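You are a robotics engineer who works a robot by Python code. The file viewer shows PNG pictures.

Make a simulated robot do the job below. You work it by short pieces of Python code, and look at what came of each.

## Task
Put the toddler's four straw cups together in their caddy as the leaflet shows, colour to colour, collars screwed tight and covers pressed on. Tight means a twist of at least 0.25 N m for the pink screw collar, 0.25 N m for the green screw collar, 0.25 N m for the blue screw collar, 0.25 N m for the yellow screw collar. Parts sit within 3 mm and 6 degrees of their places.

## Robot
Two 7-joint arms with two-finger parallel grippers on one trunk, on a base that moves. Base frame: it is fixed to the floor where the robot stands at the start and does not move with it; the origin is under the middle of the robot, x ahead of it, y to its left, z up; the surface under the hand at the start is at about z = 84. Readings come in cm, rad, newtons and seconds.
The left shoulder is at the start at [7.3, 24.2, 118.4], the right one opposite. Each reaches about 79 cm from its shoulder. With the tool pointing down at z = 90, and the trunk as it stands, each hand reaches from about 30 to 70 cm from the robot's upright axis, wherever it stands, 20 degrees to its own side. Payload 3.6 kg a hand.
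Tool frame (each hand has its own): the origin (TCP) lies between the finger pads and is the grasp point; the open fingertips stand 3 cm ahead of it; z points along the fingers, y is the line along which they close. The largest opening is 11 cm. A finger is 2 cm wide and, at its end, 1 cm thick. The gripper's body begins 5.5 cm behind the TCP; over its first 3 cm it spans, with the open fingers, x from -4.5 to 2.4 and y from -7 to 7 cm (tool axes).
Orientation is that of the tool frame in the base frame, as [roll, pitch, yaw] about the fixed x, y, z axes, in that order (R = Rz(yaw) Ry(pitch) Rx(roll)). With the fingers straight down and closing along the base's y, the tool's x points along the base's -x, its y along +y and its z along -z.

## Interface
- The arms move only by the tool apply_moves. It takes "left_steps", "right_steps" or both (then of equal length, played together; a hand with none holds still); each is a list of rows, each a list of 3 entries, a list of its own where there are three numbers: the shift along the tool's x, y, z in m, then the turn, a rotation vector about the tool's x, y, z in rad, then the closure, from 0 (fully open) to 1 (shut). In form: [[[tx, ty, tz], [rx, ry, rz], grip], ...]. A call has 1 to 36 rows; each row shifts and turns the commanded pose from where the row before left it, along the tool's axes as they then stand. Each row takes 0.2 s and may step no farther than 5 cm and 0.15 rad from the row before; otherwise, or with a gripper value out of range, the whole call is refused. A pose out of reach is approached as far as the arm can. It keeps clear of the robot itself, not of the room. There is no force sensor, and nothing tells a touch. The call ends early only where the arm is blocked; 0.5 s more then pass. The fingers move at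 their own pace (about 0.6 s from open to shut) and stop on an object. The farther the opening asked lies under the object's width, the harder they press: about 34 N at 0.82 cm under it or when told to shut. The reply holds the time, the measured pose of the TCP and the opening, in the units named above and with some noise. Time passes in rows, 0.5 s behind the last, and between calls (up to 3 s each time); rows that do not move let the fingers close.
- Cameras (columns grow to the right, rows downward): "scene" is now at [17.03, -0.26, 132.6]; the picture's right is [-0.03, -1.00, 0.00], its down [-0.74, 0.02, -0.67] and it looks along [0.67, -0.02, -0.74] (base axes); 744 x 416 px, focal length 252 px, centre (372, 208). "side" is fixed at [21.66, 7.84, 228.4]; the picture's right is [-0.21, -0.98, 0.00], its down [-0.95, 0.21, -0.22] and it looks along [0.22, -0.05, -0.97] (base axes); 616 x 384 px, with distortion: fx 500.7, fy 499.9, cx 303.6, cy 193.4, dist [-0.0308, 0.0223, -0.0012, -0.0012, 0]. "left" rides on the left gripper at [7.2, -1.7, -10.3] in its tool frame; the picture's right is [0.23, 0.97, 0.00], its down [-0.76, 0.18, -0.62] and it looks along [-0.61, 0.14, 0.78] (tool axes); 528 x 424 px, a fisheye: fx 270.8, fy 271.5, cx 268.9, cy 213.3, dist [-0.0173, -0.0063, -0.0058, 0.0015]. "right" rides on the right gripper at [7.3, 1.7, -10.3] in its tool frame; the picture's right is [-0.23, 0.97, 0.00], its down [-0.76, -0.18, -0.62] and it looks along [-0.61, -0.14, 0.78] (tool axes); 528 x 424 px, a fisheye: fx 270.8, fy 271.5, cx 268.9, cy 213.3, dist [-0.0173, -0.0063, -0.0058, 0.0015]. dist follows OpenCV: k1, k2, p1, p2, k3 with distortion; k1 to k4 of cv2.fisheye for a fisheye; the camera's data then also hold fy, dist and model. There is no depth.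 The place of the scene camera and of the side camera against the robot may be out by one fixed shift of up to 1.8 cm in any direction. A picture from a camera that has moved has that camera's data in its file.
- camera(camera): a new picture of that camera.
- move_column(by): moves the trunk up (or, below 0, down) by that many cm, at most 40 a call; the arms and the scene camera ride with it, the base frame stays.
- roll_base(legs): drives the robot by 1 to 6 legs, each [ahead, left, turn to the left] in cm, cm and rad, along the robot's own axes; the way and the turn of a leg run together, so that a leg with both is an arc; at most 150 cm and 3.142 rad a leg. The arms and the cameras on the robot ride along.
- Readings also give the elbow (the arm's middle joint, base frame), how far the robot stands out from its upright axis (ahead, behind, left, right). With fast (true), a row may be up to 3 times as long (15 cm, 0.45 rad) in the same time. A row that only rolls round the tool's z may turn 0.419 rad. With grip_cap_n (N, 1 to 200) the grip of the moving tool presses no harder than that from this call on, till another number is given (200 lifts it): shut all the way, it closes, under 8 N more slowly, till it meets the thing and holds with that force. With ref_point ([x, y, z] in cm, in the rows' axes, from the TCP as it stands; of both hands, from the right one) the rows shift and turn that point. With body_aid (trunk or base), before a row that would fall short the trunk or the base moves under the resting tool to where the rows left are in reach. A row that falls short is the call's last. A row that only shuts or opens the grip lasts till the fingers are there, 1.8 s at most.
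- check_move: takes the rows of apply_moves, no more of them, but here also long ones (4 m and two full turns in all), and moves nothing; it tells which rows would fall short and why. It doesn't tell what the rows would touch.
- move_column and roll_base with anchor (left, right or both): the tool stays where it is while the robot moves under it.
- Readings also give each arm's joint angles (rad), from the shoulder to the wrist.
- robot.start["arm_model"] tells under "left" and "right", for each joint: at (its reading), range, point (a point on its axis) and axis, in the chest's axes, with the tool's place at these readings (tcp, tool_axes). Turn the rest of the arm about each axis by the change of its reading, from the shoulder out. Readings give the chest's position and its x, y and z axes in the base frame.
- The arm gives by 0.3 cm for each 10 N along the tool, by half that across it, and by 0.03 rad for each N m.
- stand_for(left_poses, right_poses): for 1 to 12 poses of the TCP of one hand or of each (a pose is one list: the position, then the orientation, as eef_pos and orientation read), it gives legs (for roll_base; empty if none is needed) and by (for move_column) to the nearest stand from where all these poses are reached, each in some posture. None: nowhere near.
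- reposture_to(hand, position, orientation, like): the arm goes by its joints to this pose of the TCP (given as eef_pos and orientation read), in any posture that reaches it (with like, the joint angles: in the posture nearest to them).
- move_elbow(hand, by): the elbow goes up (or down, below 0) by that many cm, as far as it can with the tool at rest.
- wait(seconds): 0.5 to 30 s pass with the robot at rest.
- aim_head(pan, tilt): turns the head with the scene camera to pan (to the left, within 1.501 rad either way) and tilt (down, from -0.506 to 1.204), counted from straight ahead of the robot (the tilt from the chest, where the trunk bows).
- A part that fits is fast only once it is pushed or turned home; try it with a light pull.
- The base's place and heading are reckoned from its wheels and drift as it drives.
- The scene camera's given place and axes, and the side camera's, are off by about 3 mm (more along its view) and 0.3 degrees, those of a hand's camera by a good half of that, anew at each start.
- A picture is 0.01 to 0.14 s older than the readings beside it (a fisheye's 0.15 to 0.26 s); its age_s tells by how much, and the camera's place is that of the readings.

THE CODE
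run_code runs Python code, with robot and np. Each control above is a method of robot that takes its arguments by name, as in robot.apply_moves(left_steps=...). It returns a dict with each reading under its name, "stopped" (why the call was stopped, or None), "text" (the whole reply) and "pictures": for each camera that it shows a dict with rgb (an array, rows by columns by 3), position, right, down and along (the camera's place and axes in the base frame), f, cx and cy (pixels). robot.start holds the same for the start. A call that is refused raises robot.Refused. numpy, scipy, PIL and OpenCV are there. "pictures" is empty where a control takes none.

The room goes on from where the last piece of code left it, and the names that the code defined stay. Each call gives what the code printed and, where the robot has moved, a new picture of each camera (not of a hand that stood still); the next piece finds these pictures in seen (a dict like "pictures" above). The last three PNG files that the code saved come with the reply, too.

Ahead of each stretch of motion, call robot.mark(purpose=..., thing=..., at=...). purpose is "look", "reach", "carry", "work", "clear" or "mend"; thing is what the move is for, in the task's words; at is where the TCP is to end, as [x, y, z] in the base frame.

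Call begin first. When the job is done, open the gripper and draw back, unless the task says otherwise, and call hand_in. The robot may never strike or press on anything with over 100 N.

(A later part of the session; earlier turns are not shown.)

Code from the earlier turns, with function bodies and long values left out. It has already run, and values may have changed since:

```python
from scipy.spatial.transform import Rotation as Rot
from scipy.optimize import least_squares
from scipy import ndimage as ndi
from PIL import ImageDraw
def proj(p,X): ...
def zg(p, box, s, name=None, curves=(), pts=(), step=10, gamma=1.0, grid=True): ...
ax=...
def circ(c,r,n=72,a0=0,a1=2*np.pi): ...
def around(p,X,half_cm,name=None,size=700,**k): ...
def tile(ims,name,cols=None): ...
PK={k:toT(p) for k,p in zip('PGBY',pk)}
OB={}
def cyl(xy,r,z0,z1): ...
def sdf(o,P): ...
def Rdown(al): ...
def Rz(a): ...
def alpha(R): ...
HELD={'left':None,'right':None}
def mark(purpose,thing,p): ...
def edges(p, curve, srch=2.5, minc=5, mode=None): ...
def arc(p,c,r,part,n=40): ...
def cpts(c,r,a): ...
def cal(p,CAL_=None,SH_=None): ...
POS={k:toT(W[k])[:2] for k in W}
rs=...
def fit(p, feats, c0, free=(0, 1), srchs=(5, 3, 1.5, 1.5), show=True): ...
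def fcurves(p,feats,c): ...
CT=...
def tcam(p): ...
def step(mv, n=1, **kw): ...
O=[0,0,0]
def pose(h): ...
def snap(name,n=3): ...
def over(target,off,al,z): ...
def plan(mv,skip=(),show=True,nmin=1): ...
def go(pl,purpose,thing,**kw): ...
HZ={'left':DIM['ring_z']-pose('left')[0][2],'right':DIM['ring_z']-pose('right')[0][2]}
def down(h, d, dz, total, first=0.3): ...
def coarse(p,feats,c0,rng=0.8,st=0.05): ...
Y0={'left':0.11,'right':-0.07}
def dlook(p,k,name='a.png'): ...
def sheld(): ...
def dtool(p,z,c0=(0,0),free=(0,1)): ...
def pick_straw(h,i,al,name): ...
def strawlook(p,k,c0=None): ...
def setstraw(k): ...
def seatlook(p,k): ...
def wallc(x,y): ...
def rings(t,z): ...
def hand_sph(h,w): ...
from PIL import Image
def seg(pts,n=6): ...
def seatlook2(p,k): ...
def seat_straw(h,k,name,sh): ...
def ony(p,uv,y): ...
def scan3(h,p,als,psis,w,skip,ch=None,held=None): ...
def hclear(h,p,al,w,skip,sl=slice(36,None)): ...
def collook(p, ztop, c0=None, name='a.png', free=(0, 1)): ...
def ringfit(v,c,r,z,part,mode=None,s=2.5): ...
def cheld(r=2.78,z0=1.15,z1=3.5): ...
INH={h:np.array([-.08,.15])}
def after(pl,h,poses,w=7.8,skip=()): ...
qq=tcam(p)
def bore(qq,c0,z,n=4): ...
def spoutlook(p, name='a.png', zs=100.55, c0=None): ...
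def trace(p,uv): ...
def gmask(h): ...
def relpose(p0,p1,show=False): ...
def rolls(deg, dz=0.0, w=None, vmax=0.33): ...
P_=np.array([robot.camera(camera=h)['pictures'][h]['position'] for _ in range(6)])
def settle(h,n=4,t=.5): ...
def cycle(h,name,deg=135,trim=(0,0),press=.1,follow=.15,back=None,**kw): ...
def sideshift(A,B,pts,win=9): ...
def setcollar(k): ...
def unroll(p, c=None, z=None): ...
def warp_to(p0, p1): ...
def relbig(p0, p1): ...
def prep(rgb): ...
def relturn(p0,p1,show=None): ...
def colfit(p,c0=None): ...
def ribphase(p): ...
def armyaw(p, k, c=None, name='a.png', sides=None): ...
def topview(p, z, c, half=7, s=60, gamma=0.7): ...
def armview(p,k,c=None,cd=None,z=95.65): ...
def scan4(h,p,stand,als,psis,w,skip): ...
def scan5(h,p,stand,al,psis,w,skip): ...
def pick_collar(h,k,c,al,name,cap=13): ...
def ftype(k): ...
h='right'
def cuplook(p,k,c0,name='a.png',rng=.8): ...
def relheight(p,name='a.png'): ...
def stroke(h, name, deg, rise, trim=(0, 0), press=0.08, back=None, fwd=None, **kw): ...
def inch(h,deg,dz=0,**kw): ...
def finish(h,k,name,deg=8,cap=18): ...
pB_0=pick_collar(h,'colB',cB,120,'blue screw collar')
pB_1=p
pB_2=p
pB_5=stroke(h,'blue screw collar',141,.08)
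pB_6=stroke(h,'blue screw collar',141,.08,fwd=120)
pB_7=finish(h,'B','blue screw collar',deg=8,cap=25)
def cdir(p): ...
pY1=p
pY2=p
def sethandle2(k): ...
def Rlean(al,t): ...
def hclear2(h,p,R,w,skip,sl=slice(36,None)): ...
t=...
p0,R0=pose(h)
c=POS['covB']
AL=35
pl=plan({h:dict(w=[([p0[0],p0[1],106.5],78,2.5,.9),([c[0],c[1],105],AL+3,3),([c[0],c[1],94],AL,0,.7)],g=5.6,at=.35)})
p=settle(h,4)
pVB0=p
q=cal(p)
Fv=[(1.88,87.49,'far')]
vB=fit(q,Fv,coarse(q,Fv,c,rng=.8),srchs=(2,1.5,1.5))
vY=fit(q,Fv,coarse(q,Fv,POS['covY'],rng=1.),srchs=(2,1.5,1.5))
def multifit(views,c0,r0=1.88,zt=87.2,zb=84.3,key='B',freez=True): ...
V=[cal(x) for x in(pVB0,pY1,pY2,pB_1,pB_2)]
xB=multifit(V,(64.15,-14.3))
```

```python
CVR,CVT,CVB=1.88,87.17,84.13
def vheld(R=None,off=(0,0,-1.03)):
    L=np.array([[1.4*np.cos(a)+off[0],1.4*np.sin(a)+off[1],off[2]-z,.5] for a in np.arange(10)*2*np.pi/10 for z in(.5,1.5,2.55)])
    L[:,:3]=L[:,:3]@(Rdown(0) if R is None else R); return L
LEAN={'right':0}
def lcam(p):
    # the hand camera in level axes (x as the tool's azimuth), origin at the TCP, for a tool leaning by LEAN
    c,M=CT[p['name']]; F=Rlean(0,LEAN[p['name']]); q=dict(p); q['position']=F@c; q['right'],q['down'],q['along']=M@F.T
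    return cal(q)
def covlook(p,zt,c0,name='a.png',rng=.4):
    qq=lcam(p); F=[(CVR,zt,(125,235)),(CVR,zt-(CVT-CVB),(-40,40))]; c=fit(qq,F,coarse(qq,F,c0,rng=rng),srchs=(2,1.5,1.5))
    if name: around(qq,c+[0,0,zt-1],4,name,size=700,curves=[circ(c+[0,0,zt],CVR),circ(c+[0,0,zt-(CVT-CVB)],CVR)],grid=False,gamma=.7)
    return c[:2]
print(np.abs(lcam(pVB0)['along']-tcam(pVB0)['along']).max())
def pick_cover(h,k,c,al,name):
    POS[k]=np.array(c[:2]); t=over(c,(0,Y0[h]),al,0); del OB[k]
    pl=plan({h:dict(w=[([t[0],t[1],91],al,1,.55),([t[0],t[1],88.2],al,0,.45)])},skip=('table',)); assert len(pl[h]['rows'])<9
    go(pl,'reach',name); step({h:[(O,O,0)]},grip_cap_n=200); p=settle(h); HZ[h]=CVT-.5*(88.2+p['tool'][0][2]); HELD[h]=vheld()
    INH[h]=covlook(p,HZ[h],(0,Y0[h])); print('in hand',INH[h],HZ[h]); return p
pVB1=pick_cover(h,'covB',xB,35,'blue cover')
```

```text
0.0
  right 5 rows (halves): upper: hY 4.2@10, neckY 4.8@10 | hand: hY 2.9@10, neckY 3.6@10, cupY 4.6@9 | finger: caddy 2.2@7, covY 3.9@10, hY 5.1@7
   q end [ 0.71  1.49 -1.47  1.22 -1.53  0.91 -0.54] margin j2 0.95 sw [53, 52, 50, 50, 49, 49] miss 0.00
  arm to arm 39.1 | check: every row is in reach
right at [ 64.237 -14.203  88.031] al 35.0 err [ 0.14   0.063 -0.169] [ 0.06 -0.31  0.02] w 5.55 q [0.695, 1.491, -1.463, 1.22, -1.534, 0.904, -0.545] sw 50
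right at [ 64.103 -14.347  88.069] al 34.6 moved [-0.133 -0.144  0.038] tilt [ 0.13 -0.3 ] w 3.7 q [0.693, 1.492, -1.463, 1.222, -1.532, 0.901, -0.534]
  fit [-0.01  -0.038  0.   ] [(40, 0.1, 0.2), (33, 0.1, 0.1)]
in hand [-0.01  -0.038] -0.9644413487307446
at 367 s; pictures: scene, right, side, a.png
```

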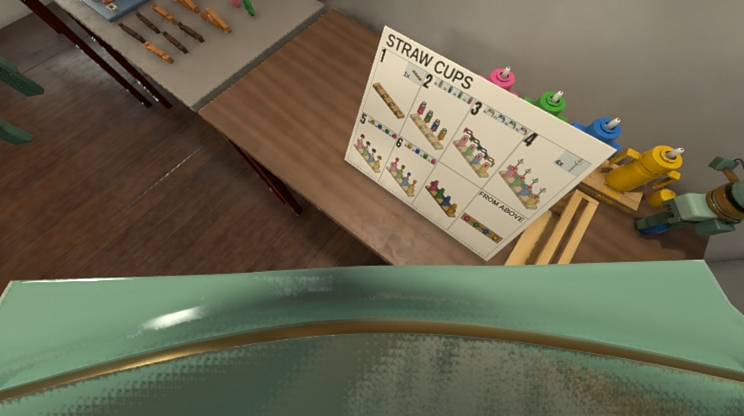

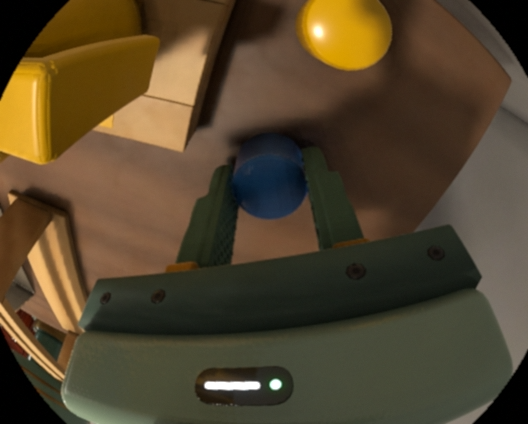

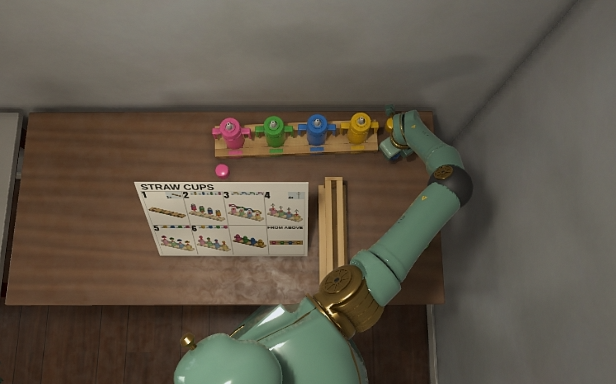

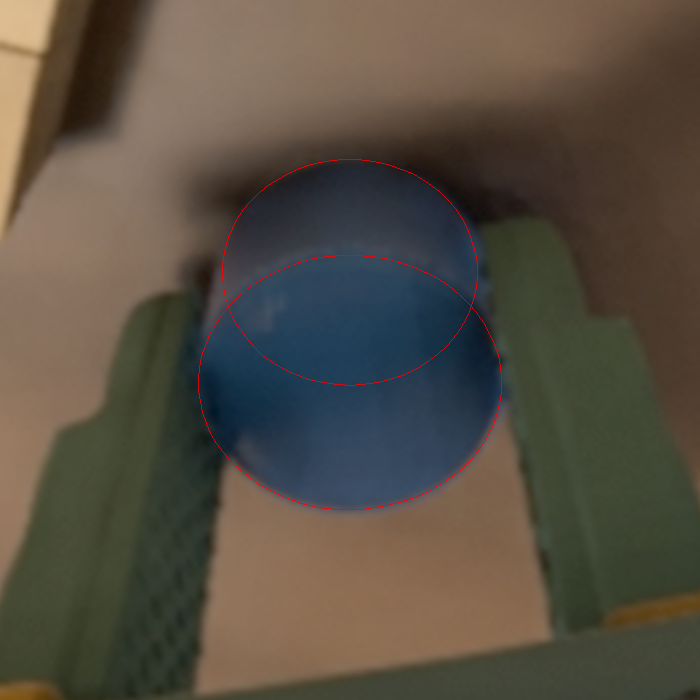

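```python
p0=pose(h)[0]; A=80; tg=over([68.52,8.45],INH[h],A,0)
pl=plan({h:dict(w=[([p0[0],p0[1],106],37,3,.9),([65.5,-3,108.5],58,5),([tg[0],tg[1],108.3],A,2),([tg[0],tg[1],105.0],A,0,.45)])},skip=('table',))
r=go(pl,'carry','blue cover')
p=settle(h); pVB2=p
def bosslook(p,k,name='a.png',rng=.5):
    h=p['name']; t,R=p['tool']; qq=lcam(p); al=alpha(R); cu=((np.r_[PK[k][:2],0]-t)@Rz(np.radians(al)))[:2]
    zs=98.1-t[2]; F=[(2.69,zs-2.25,(-50,50)),(2.65,zs,(-70,70)),(1.56,zs+.5,(-55,55))]
    c=fit(qq,F,coarse(qq,F,cu,rng=rng),srchs=(2,1.5,1.5)); cs=[fit(qq,[f],c,srchs=(1.5,1.5),show=False)[:2].round(2) for f in F]
    v=covlook(p,HZ[h],INH[h],None,.2); cur=fcurves(qq,F,c)+[circ(np.r_[v,HZ[h]],CVR),circ(np.r_[v,HZ[h]-3.04],CVR)]
    uv=proj(qq,np.array([[0,0,-4.5]]))[0].astype(int); bx=(uv[0]-65,uv[1]-70,uv[0]+65,uv[1]+80)
    tile([zg(qq,bx,6,gamma=.65,grid=False),zg(qq,bx,6,curves=cur,gamma=.65,grid=False)],name,2)
    print('z %.2f'%t[2],'expected',cu.round(2),'collar',c[:2].round(2),cs,'cover',v.round(2)); return c[:2],v
cb,cv_=bosslook(p,'B')
```

```text
right 14 rows (halves): upper: hY 4.6@1, neckY 5.0@1 | hand: hY 3.3@1, neckY 3.8@1, wallB 3.8@25 | finger: spoutB 2.0@28, caddy 2.3@1, neckB 3.3@28 | held: spoutB 0.5@28, neckB 2.2@28, caddy 2.8@1
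   q end [ 0.94  1.24 -0.89  1.48 -2.39  1.91 -1.15] margin j5 0.46 sw [50, 54, 61, 71, 86, 99, 98, 98] miss 0.00
  arm to arm 39.1 | check: every row is in reach
right at [ 68.449   8.543 105.13 ] al 80.5 err [-0.035  0.076  0.13 ] [-0.04  0.29  0.46] w 3.7 q [0.988, 1.244, -0.956, 1.473, -2.365, 1.89, -1.143] sw 97
  fit [ 0.197 -0.157  0.   ] [(33, -0.8, 0.8), (10, 0.3, 0.5), (35, 0.2, 0.3)]
  fit [-0.008 -0.058  0.   ] [(40, 0.1, 0.2), (33, 0.1, 0.2)]
z 105.03 expected [-0.06 -0.06] collar [ 0.2  -0.16] [array([ 0.13, -0.2 ]), array([ 0.13, -0.07]), array([ 0.22, -0.19])] cover [-0.01 -0.06]
at 371 s; pictures: scene, right, side, a.png
```

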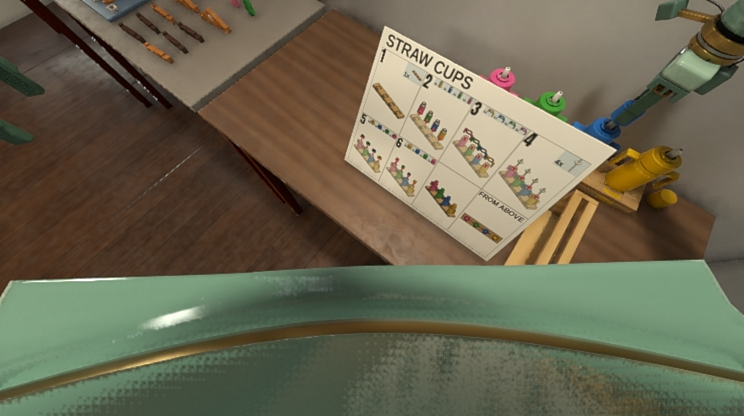

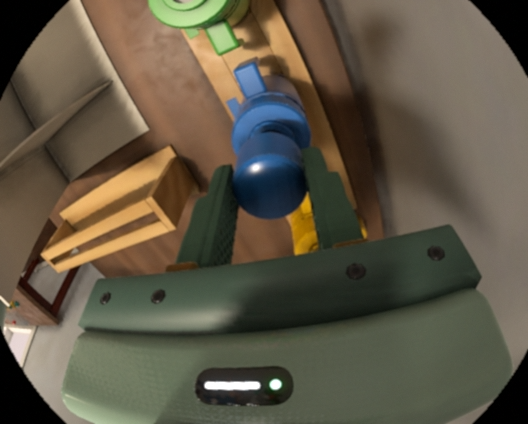

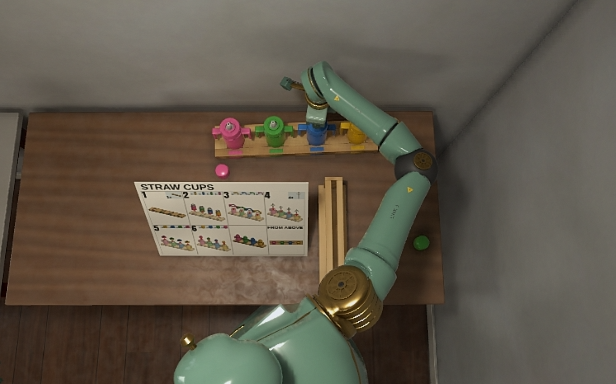

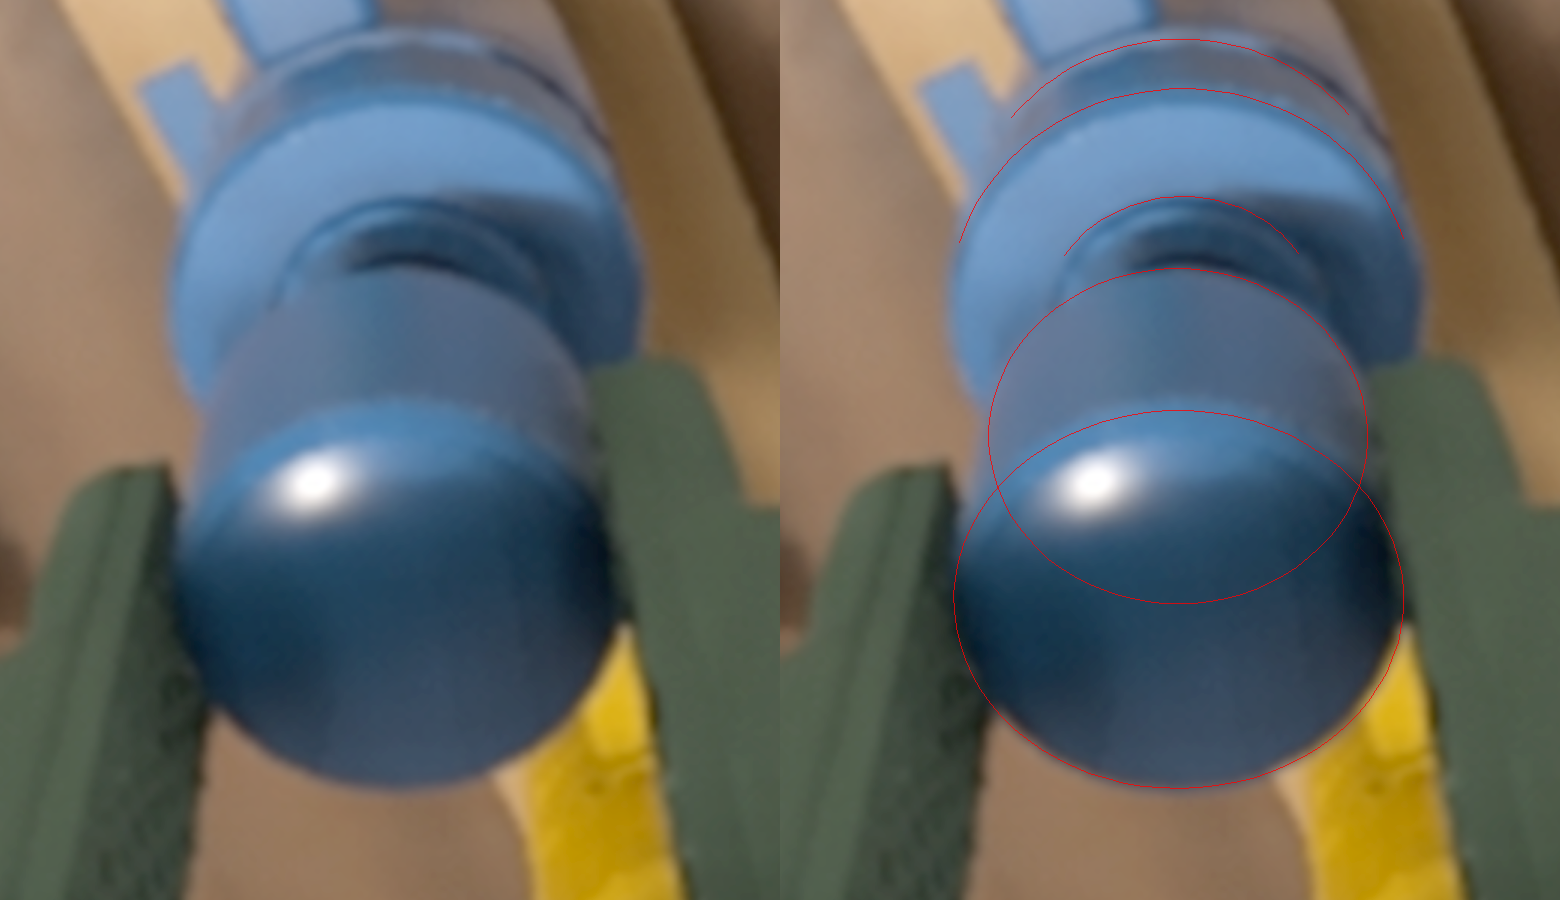

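```python
def rprofile(qq,c,z,part,rs):
    a=arc(qq,np.r_[c,z],1,part,50); f=qq['fl']; out=[]
    for r in rs:
        U=proj(qq,cpts(np.r_[c,z],r,a)); out.append(np.stack([ndi.map_coordinates(f[...,j],[U[:,1],U[:,0]],order=1) for j in range(3)],1))
    return np.array(out)
import matplotlib; matplotlib.use('Agg'); import matplotlib.pyplot as plt
rs=np.arange(.7,3.6,.02); fig,ax=plt.subplots(2,1,figsize=(13,9)); HZs=HZ[h]
for nm,pp,hz in(('B6',pB_6,-1.224),('B5',pB_5,-1.224),('B1',pB_1,-1.224),('B0',pB_0,-1.224)):
    HZ[h]=hz; cc=colfit(pp,(0,-.07)); qq=tcam(pp); P_=rprofile(qq,cc,hz,(-30,30),rs).mean((1,2)); ax[0].plot(rs,P_/P_[75],label=nm+str(cc.round(2)))
HZ[h]=HZs; qq=lcam(pVB2); t=pVB2['tool'][0]
P_=rprofile(qq,np.array([0,-.17]),98.1-t[2],(-30,30),rs).mean((1,2)); ax[1].plot(rs,P_/P_[75],label='now, centre 0')
for a_ in ax: a_.legend(); a_.set_xticks(np.arange(.7,3.6,.1)); a_.grid()
fig.tight_layout(); fig.savefig('a.png')
```

```text
Traceback (most recent call last):
  File "code196", line 6, in <module>
    import matplotlib; matplotlib.use('Agg'); import matplotlib.pyplot as plt
    ^^^^^^^^^^^^^^^^^
ModuleNotFoundError: No module named 'matplotlib'
at 371 s; pictures: none, as the robot has not moved
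```

```python
def plot(curves,xs,name,W=1400,H=700):
    im=Image.new('RGB',(W,H),'white'); d=ImageDraw.Draw(im); lo=min(min(c) for _,c in curves); hi=max(max(c) for _,c in curves); X=lambda x:(x-xs[0])/(xs[-1]-xs[0])*(W-20)+10
    for x in np.arange(np.ceil(xs[0]*10)/10,xs[-1],.1): d.line([(X(x),0),(X(x),H)],fill=(220,220,220)); d.text((X(x)-8,H-12),'%.1f'%x,fill='black')
    for i,(n,c) in enumerate(curves):
        col=['red','green','blue','orange','black','magenta'][i]; d.line([(X(x),H-20-(y-lo)/(hi-lo)*(H-40)) for x,y in zip(xs,c)],fill=col,width=2); d.text((10,10+14*i),n,fill=col)
    im.save(name)
rs=np.arange(.7,3.9,.02); HZs=HZ[h]; C=[]
for nm,pp,hz in(('B6',pB_6,-1.224),('B7',pB_7,-1.224),('B1',pB_1,-1.224)):
    HZ[h]=hz; cc=colfit(pp,(0,-.07)); qq=tcam(pp); P_=rprofile(qq,cc,hz,(-10,35),rs).mean((1,2)); C.append((nm+str(cc.round(2)),P_/P_[75]))
HZ[h]=HZs; qq=lcam(pVB2); t=pVB2['tool'][0]
P_=rprofile(qq,np.array([0,-.17]),98.1-t[2],(-10,35),rs).mean((1,2)); C.append(('now, centre 0',P_/P_[75])); plot(C,rs,'a.png')
```

```text
at 371 s; pictures: a.png
```

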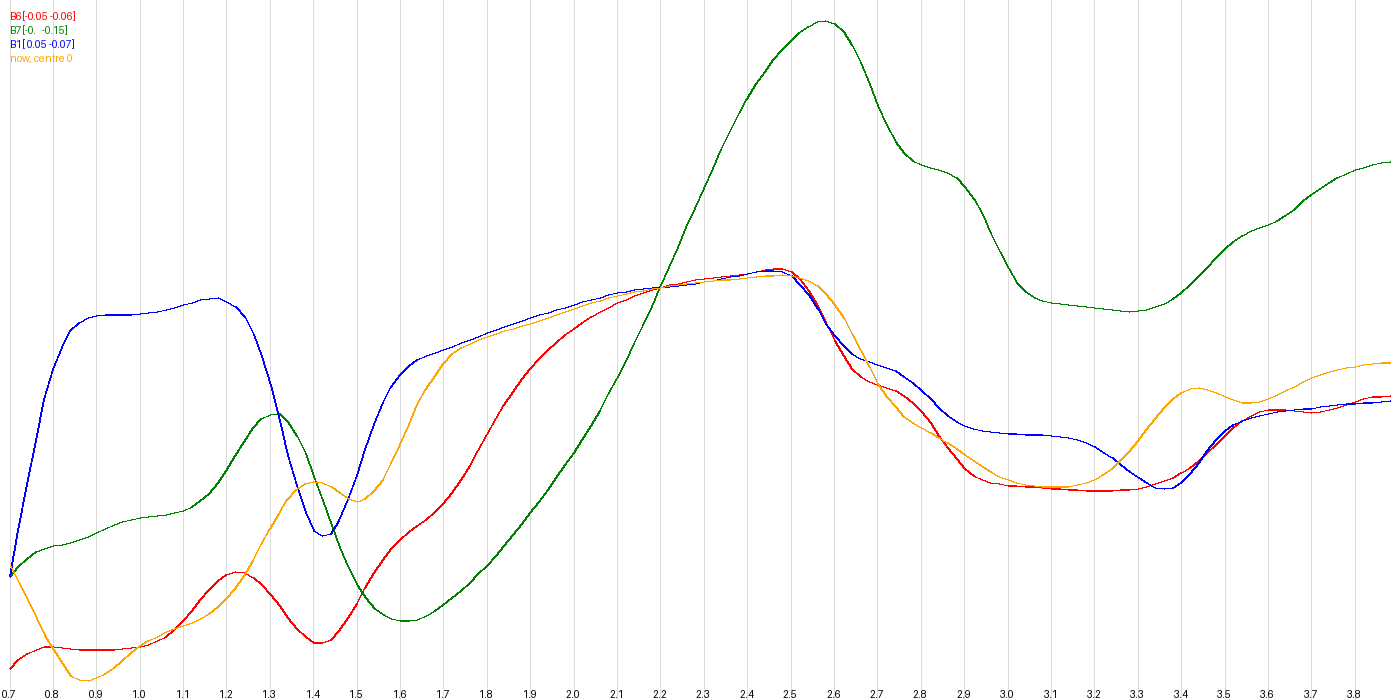

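```python
mark('carry','blue cover',[68.55,8.55,103.05]); r=down(h,[.08,-.09],.7,1.95)
p=settle(h); pVB3=p
def bosslook(p,k,name='a.png',rng=.4,c0=None,zsh=98.18,side=(72,100)):
    h=p['name']; t,R=p['tool']; qq=lcam(p); al=alpha(R); cu=((np.r_[PK[k][:2],0]-t)@Rz(np.radians(al)))[:2]; zs=zsh-t[2]
    v=covlook(p,HZ[h],INH[h],None,.2)
    F=[(2.58,zs,(-55,55),[1,1,1.])]; Fs=[(2.74,zs-.2,(55,85)),(2.74,zs-.2,(-85,-55))]
    best=None
    for sg in(1,-1):
        F_=[(2.58,zs,(-55,55),[sg]*3)]; c=fit(qq,F_,coarse(qq,F_,cu if c0 is None else c0,rng=rng),srchs=(1.5,1.5),show=False)
        print('   sign',sg,c[:2].round(2))
        if best is None or sg==SG: best=c
    cur=fcurves(qq,F+Fs,best)+[circ(np.r_[v,HZ[h]],CVR),circ(np.r_[v,HZ[h]-3.04],CVR),circ(best+[0,0,zs],1.53)]
    uv=proj(qq,np.array([[0,0,-4.]]))[0].astype(int); bx=(uv[0]-65,uv[1]-65,uv[0]+65,uv[1]+75)
    tile([zg(qq,bx,6,gamma=.65,grid=False),zg(qq,bx,6,curves=cur,gamma=.65,grid=False)],name,2)
    print('z %.2f'%t[2],'expected',cu.round(2),'collar',best[:2].round(2),'cover',v.round(2)); return best[:2],v
SG=1; cb,cv_=bosslook(p,'B')
```

```text
right at [ 68.62    8.644 103.055] al 80.4 moved [ 0.151  0.144 -1.975] tilt [-0.05  0.29] w 3.7 q [0.951, 1.223, -0.956, 1.447, -2.356, 1.834, -1.124]
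  fit [-0.008 -0.054  0.   ] [(40, 0.0, 0.2), (36, 0.1, 0.1)]
   sign 1 [-0.02 -0.12]
   sign -1 [-0.68 -0.05]
z 103.06 expected [-0.23  0.06] collar [-0.02 -0.12] cover [-0.01 -0.05]
at 373 s; pictures: scene, right, side, a.png
```

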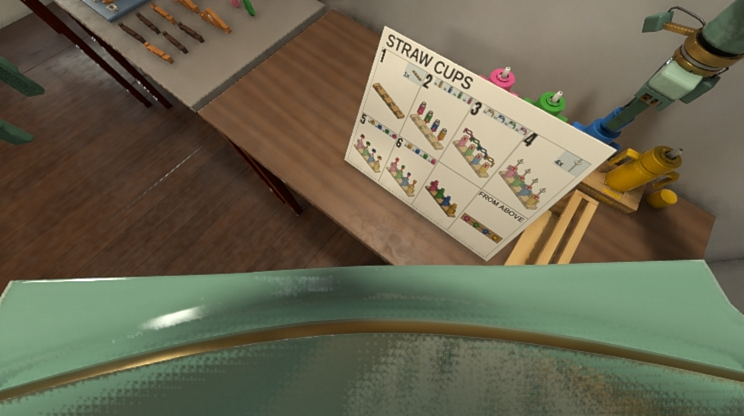

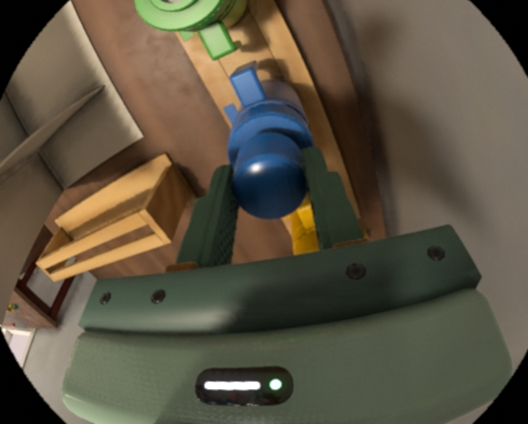

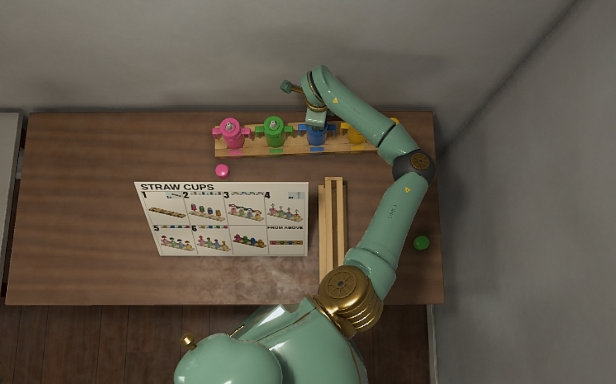

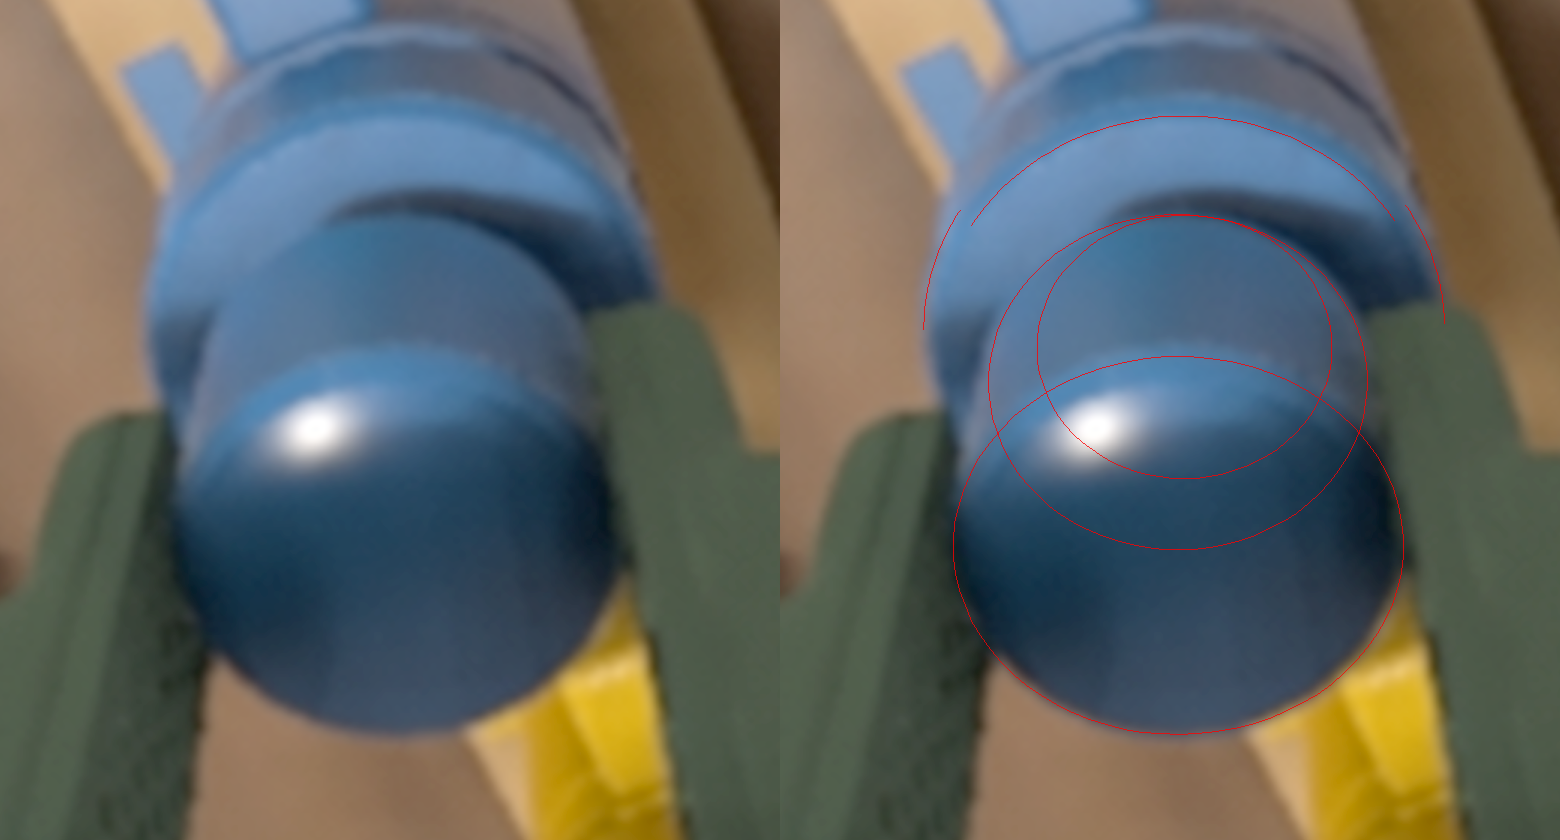

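```python
mark('work','blue cover',[68.6,8.6,102.15])
r=step({h:[([-.01,.05,.25],O,None),([0,0,.3],O,None),([0,0,.3],O,None),([0,0,.3],O,None)]})
p=settle(h); pVB4=p; relturn(pVB3,pVB4); cb,cv_=bosslook(p,'B',c0=(0,-.06),rng=.2)
```

```text
right at [ 68.552   8.55  102.149] al 80.4 moved [-0.065 -0.095 -0.909] tilt [ 0.12 -0.02] w 3.7 q [0.927, 1.216, -0.953, 1.436, -2.347, 1.798, -1.112]
  turned -0.00 +-0.02 shift [ 0.03 -0.08 -0.99] n 92 res 0.09
  fit [-0.01  -0.042  0.   ] [(40, -0.0, 0.1), (36, 0.0, 0.1)]
   sign 1 [ 0.03 -0.04]
   sign -1 [-0.19  0.1 ]
z 102.16 expected [-0.12  0.02] collar [ 0.03 -0.04] cover [-0.01 -0.04]
at 374 s; pictures: scene, right, side, a.png
```

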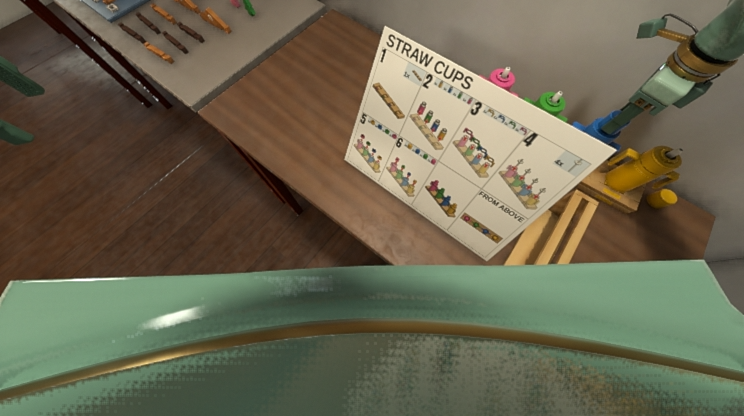

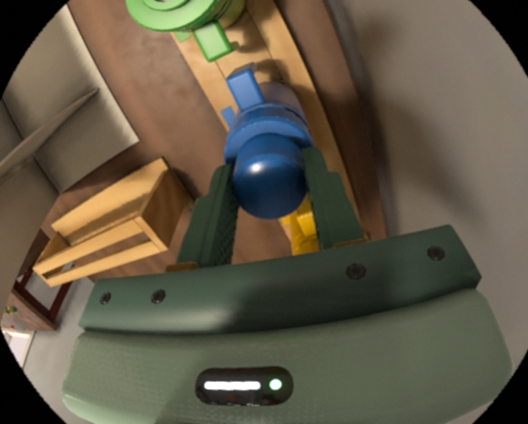

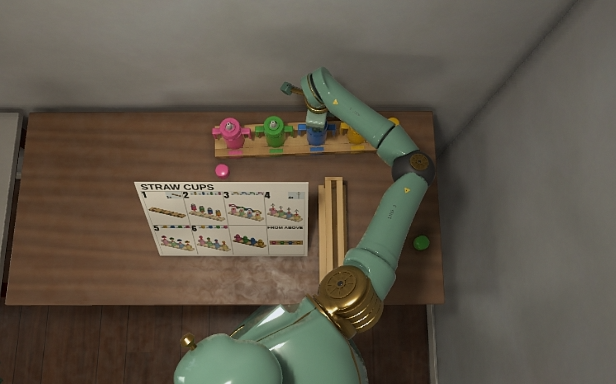

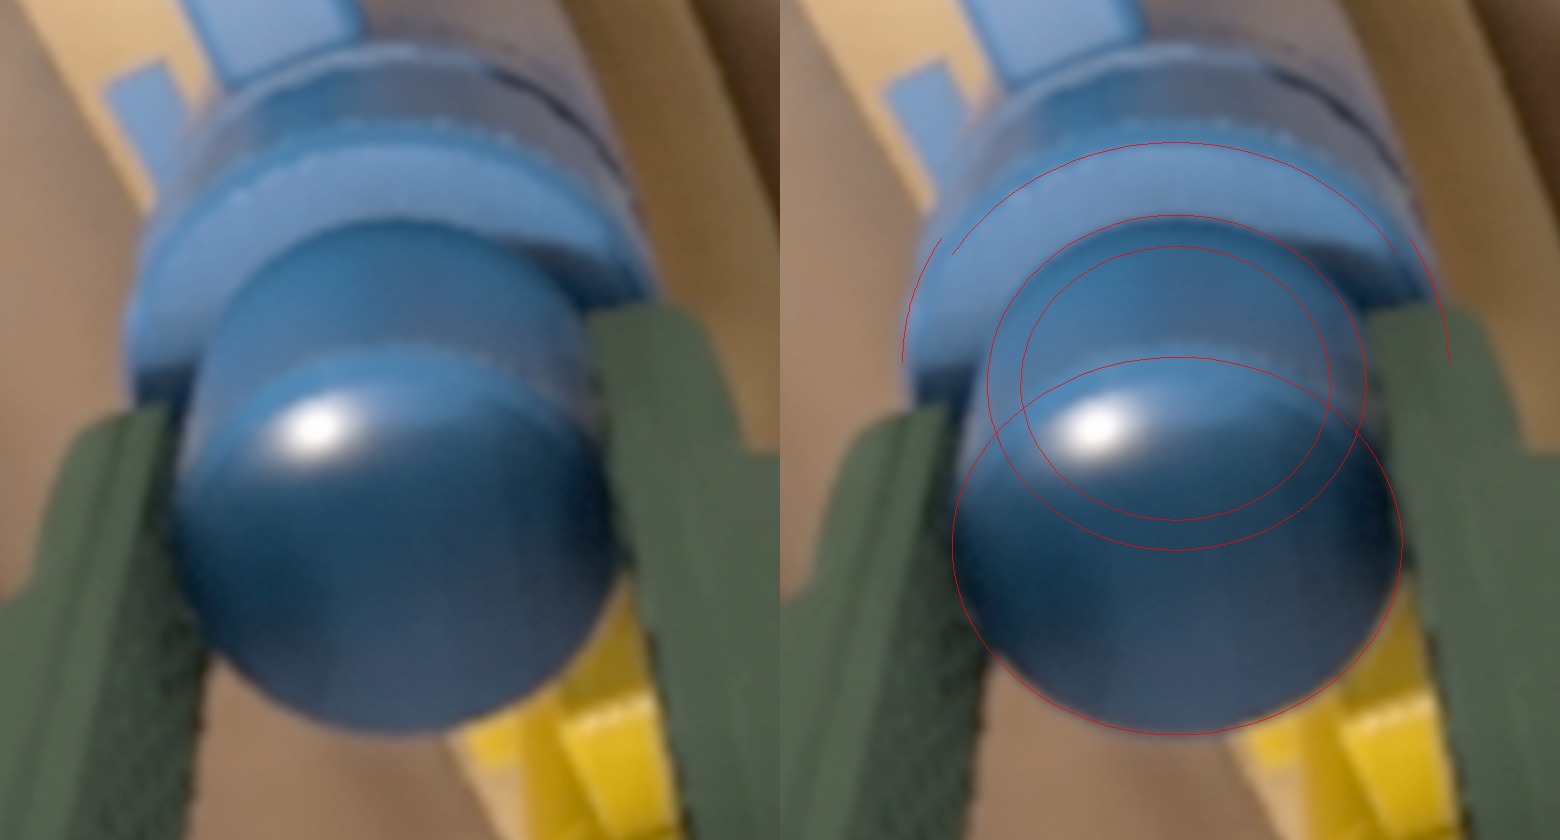

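```python
r=step({h:[([0,0,.28],O,None),([0,0,.28],O,None)]})
p=settle(h); pVB5=p; relturn(pVB4,pVB5); cb,cv_=bosslook(p,'B',c0=(0,-.06),rng=.2)
def gap(p):
    # width of the shoulder showing beyond the cover's foot, along the near side, laid on the foot's plane
    h=p['name']; qq=lcam(p); v=covlook(p,HZ[h],INH[h],None,.2); rs=np.arange(1.5,3.2,.01); P_=rprofile(qq,v,HZ[h]-3.04,(-5,30),rs).mean((1,2)); g=np.gradient(ndi.gaussian_filter1d(P_,3))
    m=(rs>2.35)&(rs<3.05); r2=rs[m][g[m].argmin()]; m=(rs>1.7)&(rs<2.1); r1=rs[m][g[m].argmax()]; print('  foot edge %.2f shoulder edge %.2f'%(r1,r2)); return r2
for x in(pVB3,pVB4,pVB5): gap(x)
```

```text
right at [ 68.523   8.525 102.123] al 80.4 moved [-0.034 -0.017 -0.04 ] tilt [ 0.13 -0.11] w 3.7 q [0.927, 1.215, -0.953, 1.433, -2.347, 1.794, -1.114]
  turned -0.02 +-0.01 shift [ 0.    0.01 -0.01] n 77 res 0.04
  fit [-0.009 -0.042  0.   ] [(40, -0.0, 0.1), (36, 0.0, 0.1)]
   sign 1 [ 0.03 -0.04]
   sign -1 [-0.18  0.1 ]
z 102.14 expected [-0.09  0.  ] collar [ 0.03 -0.04] cover [-0.01 -0.04]
  fit [-0.008 -0.054  0.   ] [(40, 0.0, 0.2), (36, 0.1, 0.1)]
  foot edge 2.09 shoulder edge 2.83
  fit [-0.01  -0.042  0.   ] [(40, -0.0, 0.1), (36, 0.0, 0.1)]
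  foot edge 1.88 shoulder edge 2.60
  fit [-0.009 -0.042  0.   ] [(40, -0.0, 0.1), (36, 0.0, 0.1)]
  foot edge 1.88 shoulder edge 2.60
at 375 s; pictures: scene, side, a.png
```

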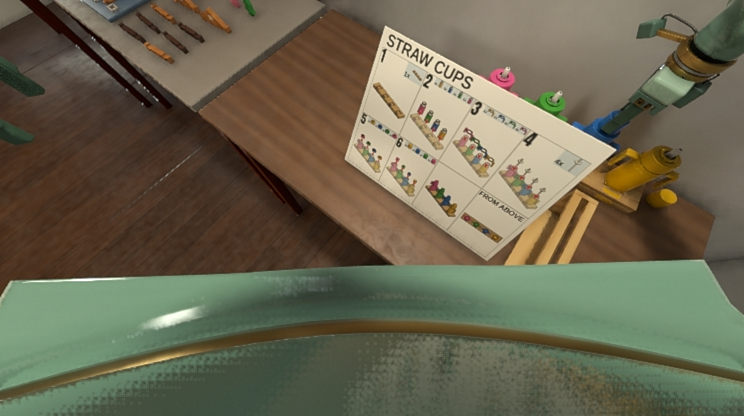

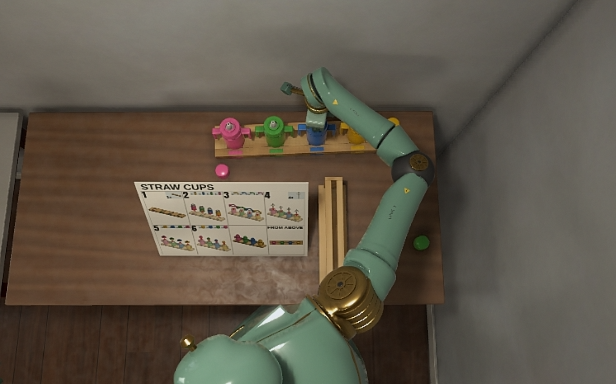

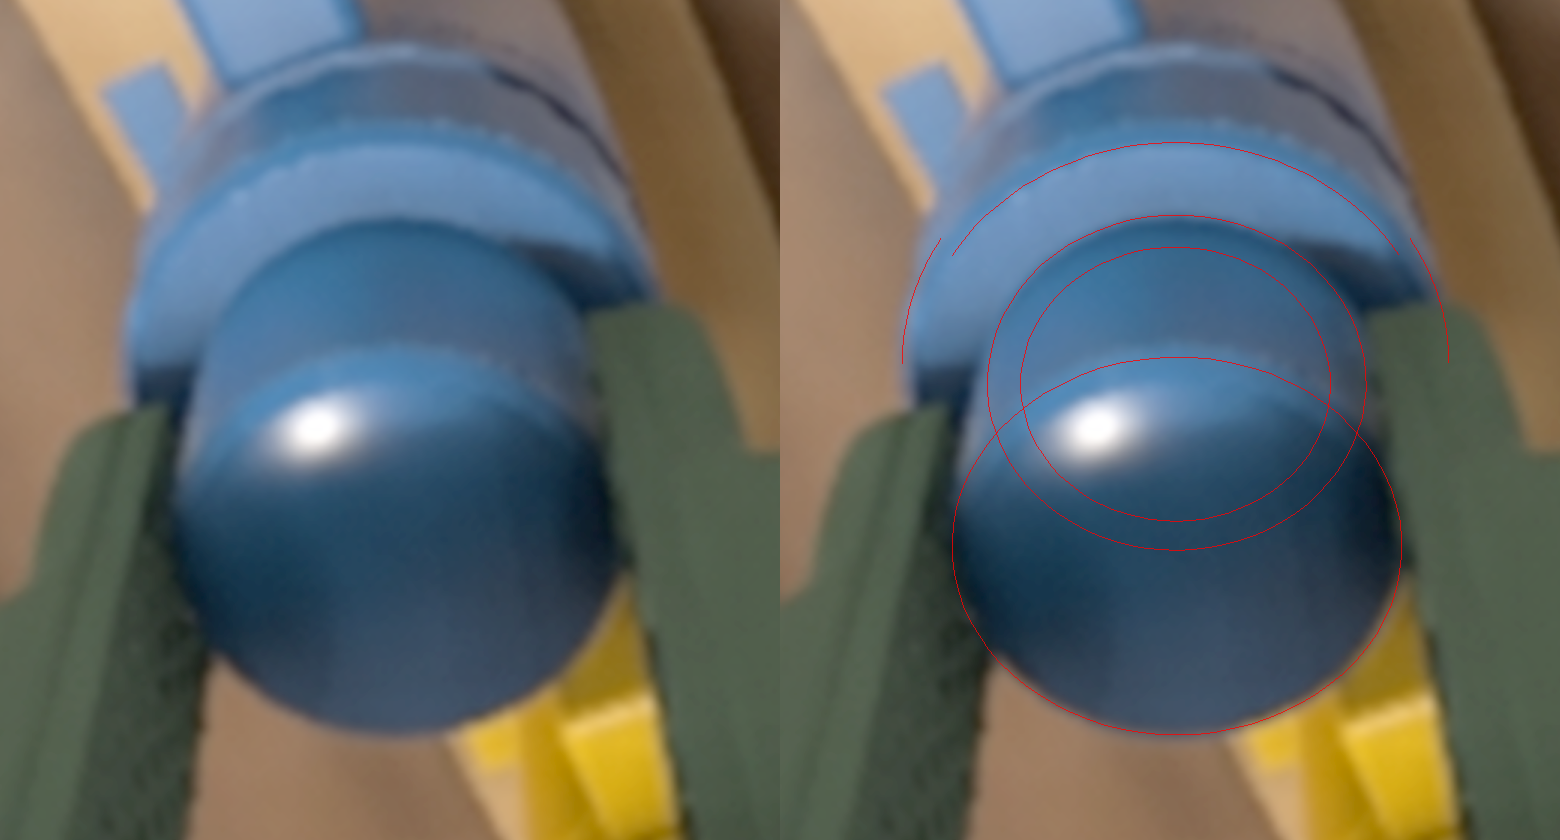

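```python
mark('work','blue cover',[68.55,8.55,102.5])
r=step({h:[([0,0,-.45],O,None),([0,0,-.4],O,None),([0,0,-.25],O,None)]})
p=settle(h); pVB6=p; relturn(pVB5,pVB6); gap(p); cb,cv_=bosslook(p,'B',c0=(0,-.06),rng=.2,zsh=p['tool'][0][2]-3.96)
```

```text
right at [ 68.621   8.577 102.423] al 80.4 moved [0.085 0.061 0.287] tilt [0.02 0.01] w 3.7 q [0.937, 1.22, -0.956, 1.443, -2.351, 1.81, -1.115]
  turned 0.03 +-0.01 shift [0.02 0.02 0.34] n 78 res 0.07
  fit [-0.01  -0.042  0.   ] [(40, -0.0, 0.1), (37, 0.0, 0.1)]
  foot edge 1.88 shoulder edge 2.60
  fit [-0.01  -0.042  0.   ] [(40, -0.0, 0.1), (37, 0.0, 0.1)]
   sign 1 [ 0.03 -0.04]
   sign -1 [-0.17  0.1 ]
z 102.42 expected [-0.15  0.08] collar [ 0.03 -0.04] cover [-0.01 -0.04]
at 377 s; pictures: scene, right, side, a.png
```

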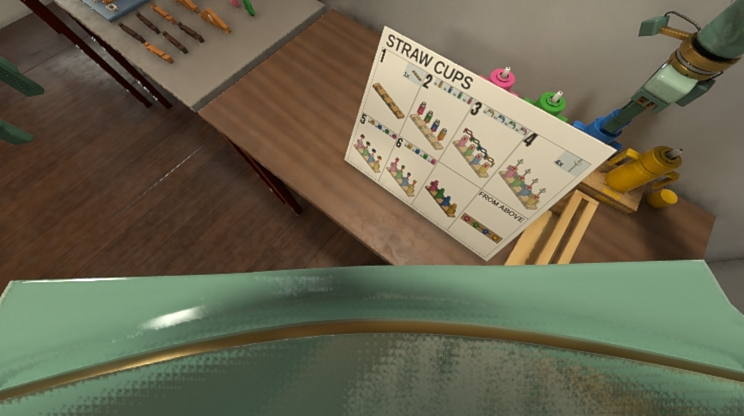

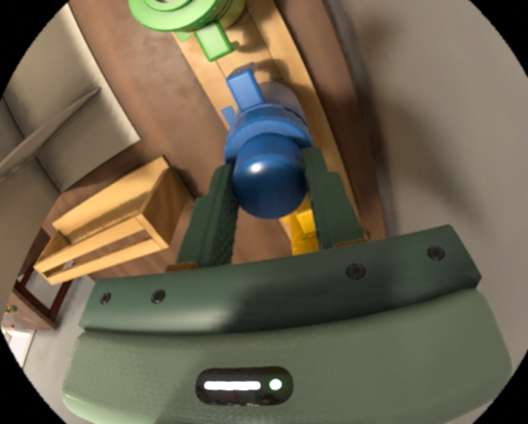

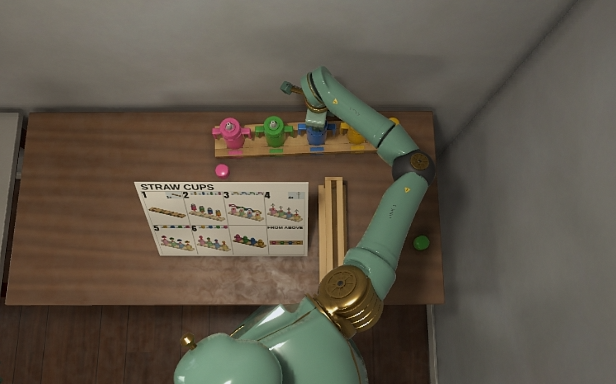

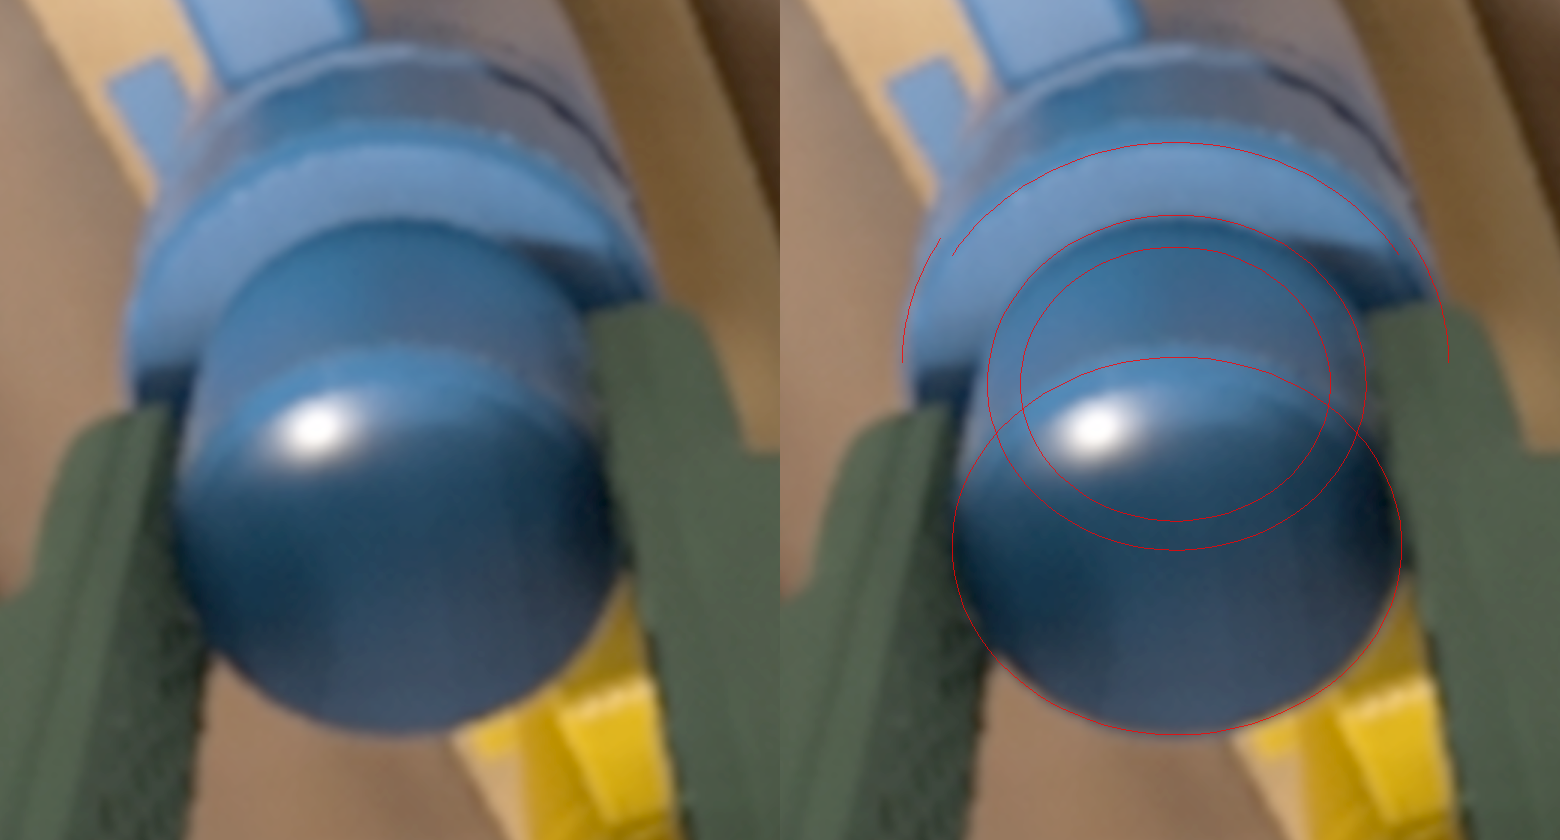

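```python
def setcover(k): OB['spout'+k]=cyl(PK[k],1.95,98,101.3)
def letgo(h,k,name,d):
    mark('work',name,np.r_[PK[k][:2],102.15]); step({h:[([d[0]/2,0,d[1]/2],O,None)]*2})
    mark('clear',name,pose(h)[0]); step({h:[(O,O,5.5)]}); HELD[h]=None; setcover(k); return snap(h,4)
pVB7=letgo(h,'B','blue cover',(0,.44)); relturn(pVB5,pVB7)
V=[cal(x) for x in(pVB0,pVB1)]
for v in V:
    Fv=[(CVR,CVT,'far')]; vY=fit(v,Fv,coarse(v,Fv,(72.6,-14.3),rng=.5),srchs=(2,1.5,1.5))
POS['covY']=np.array([72.65,-14.3]); OB['covY']=cyl(POS['covY'],1.9,84.2,87.2)
def lean_vec(al,t): return Rot.from_matrix(Rlean(al,t)@Rdown(al).T).as_rotvec()
def leanTCP(c,al,t,ztip=85.45): R=Rlean(al,t); return np.r_[c[:2],ztip]-2.3*R[:,2]
for al in(52,55,58,61):
    for t in(20,24,28):
        R=Rlean(al,t); X=leanTCP(POS['covY'],al,t,86.0); print(al,t,X.round(2),[(round(float(a),1),b) for a,b in(hclear2(h,X,R,5.2,('table','covY')),hclear2(h,X,R,5.2,('table','covY'),slice(0,36)))],'tip z',(X+R@[-1,0,2.95])[2].round(2),(X+R@[1,0,2.95])[2].round(2))
```

```text
right at [ 68.676   8.645 102.163] al 80.5 moved [ 0.056  0.076 -0.259] tilt [-0.01  0.02] w 3.7 q [0.93, 1.216, -0.956, 1.436, -2.349, 1.799, -1.114]
right at [ 68.632   8.525 102.043] al 80.4 moved [-0.044 -0.12  -0.12 ] tilt [0.07 0.14] w 5.48 q [0.929, 1.216, -0.956, 1.438, -2.347, 1.798, -1.112]
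  turned 0.05 +-0.01 shift [-0.04 -0.03 -0.03] n 83 res 0.07
  fit [ 72.696 -14.367   0.   ] [(35, 0.0, 0.1)]
  fit [ 72.715 -14.422   0.   ] [(29, 0.0, 0.1)]
52 20 [ 72.17 -14.92  88.16] [(1.8, 'wallB'), (2.0, 'caddy')] tip z 85.05 85.73
52 24 [ 72.07 -15.04  88.1 ] [(2.5, 'wallB'), (2.0, 'caddy')] tip z 85.0 85.81
52 28 [ 71.99 -15.15  88.03] [(3.1, 'wallB'), (2.0, 'caddy')] tip z 84.96 85.9
55 20 [ 72.2  -14.94  88.16] [(1.8, 'wallB'), (2.2, 'caddy')] tip z 85.05 85.73
55 24 [ 72.11 -15.07  88.1 ] [(2.4, 'wallB'), (2.2, 'caddy')] tip z 85.0 85.81
55 28 [ 72.03 -15.18  88.03] [(2.7, 'wallB'), (2.2, 'caddy')] tip z 84.96 85.9
58 20 [ 72.23 -14.97  88.16] [(1.8, 'wallB'), (2.3, 'caddy')] tip z 85.05 85.73
58 24 [ 72.15 -15.09  88.1 ] [(2.1, 'wallB'), (2.3, 'caddy')] tip z 85.0 85.81
58 28 [ 72.08 -15.22  88.03] [(2.4, 'wallB'), (2.3, 'caddy')] tip z 84.96 85.9
61 20 [ 72.27 -14.99  88.16] [(1.5, 'wallB'), (2.4, 'caddy')] tip z 85.05 85.73
61 24 [ 72.2  -15.12  88.1 ] [(1.8, 'wallB'), (2.4, 'caddy')] tip z 85.0 85.81
61 28 [ 72.13 -15.24  88.03] [(2.1, 'wallB'), (2.4, 'caddy')] tip z 84.96 85.9
at 378 s; pictures: scene, right, side
```

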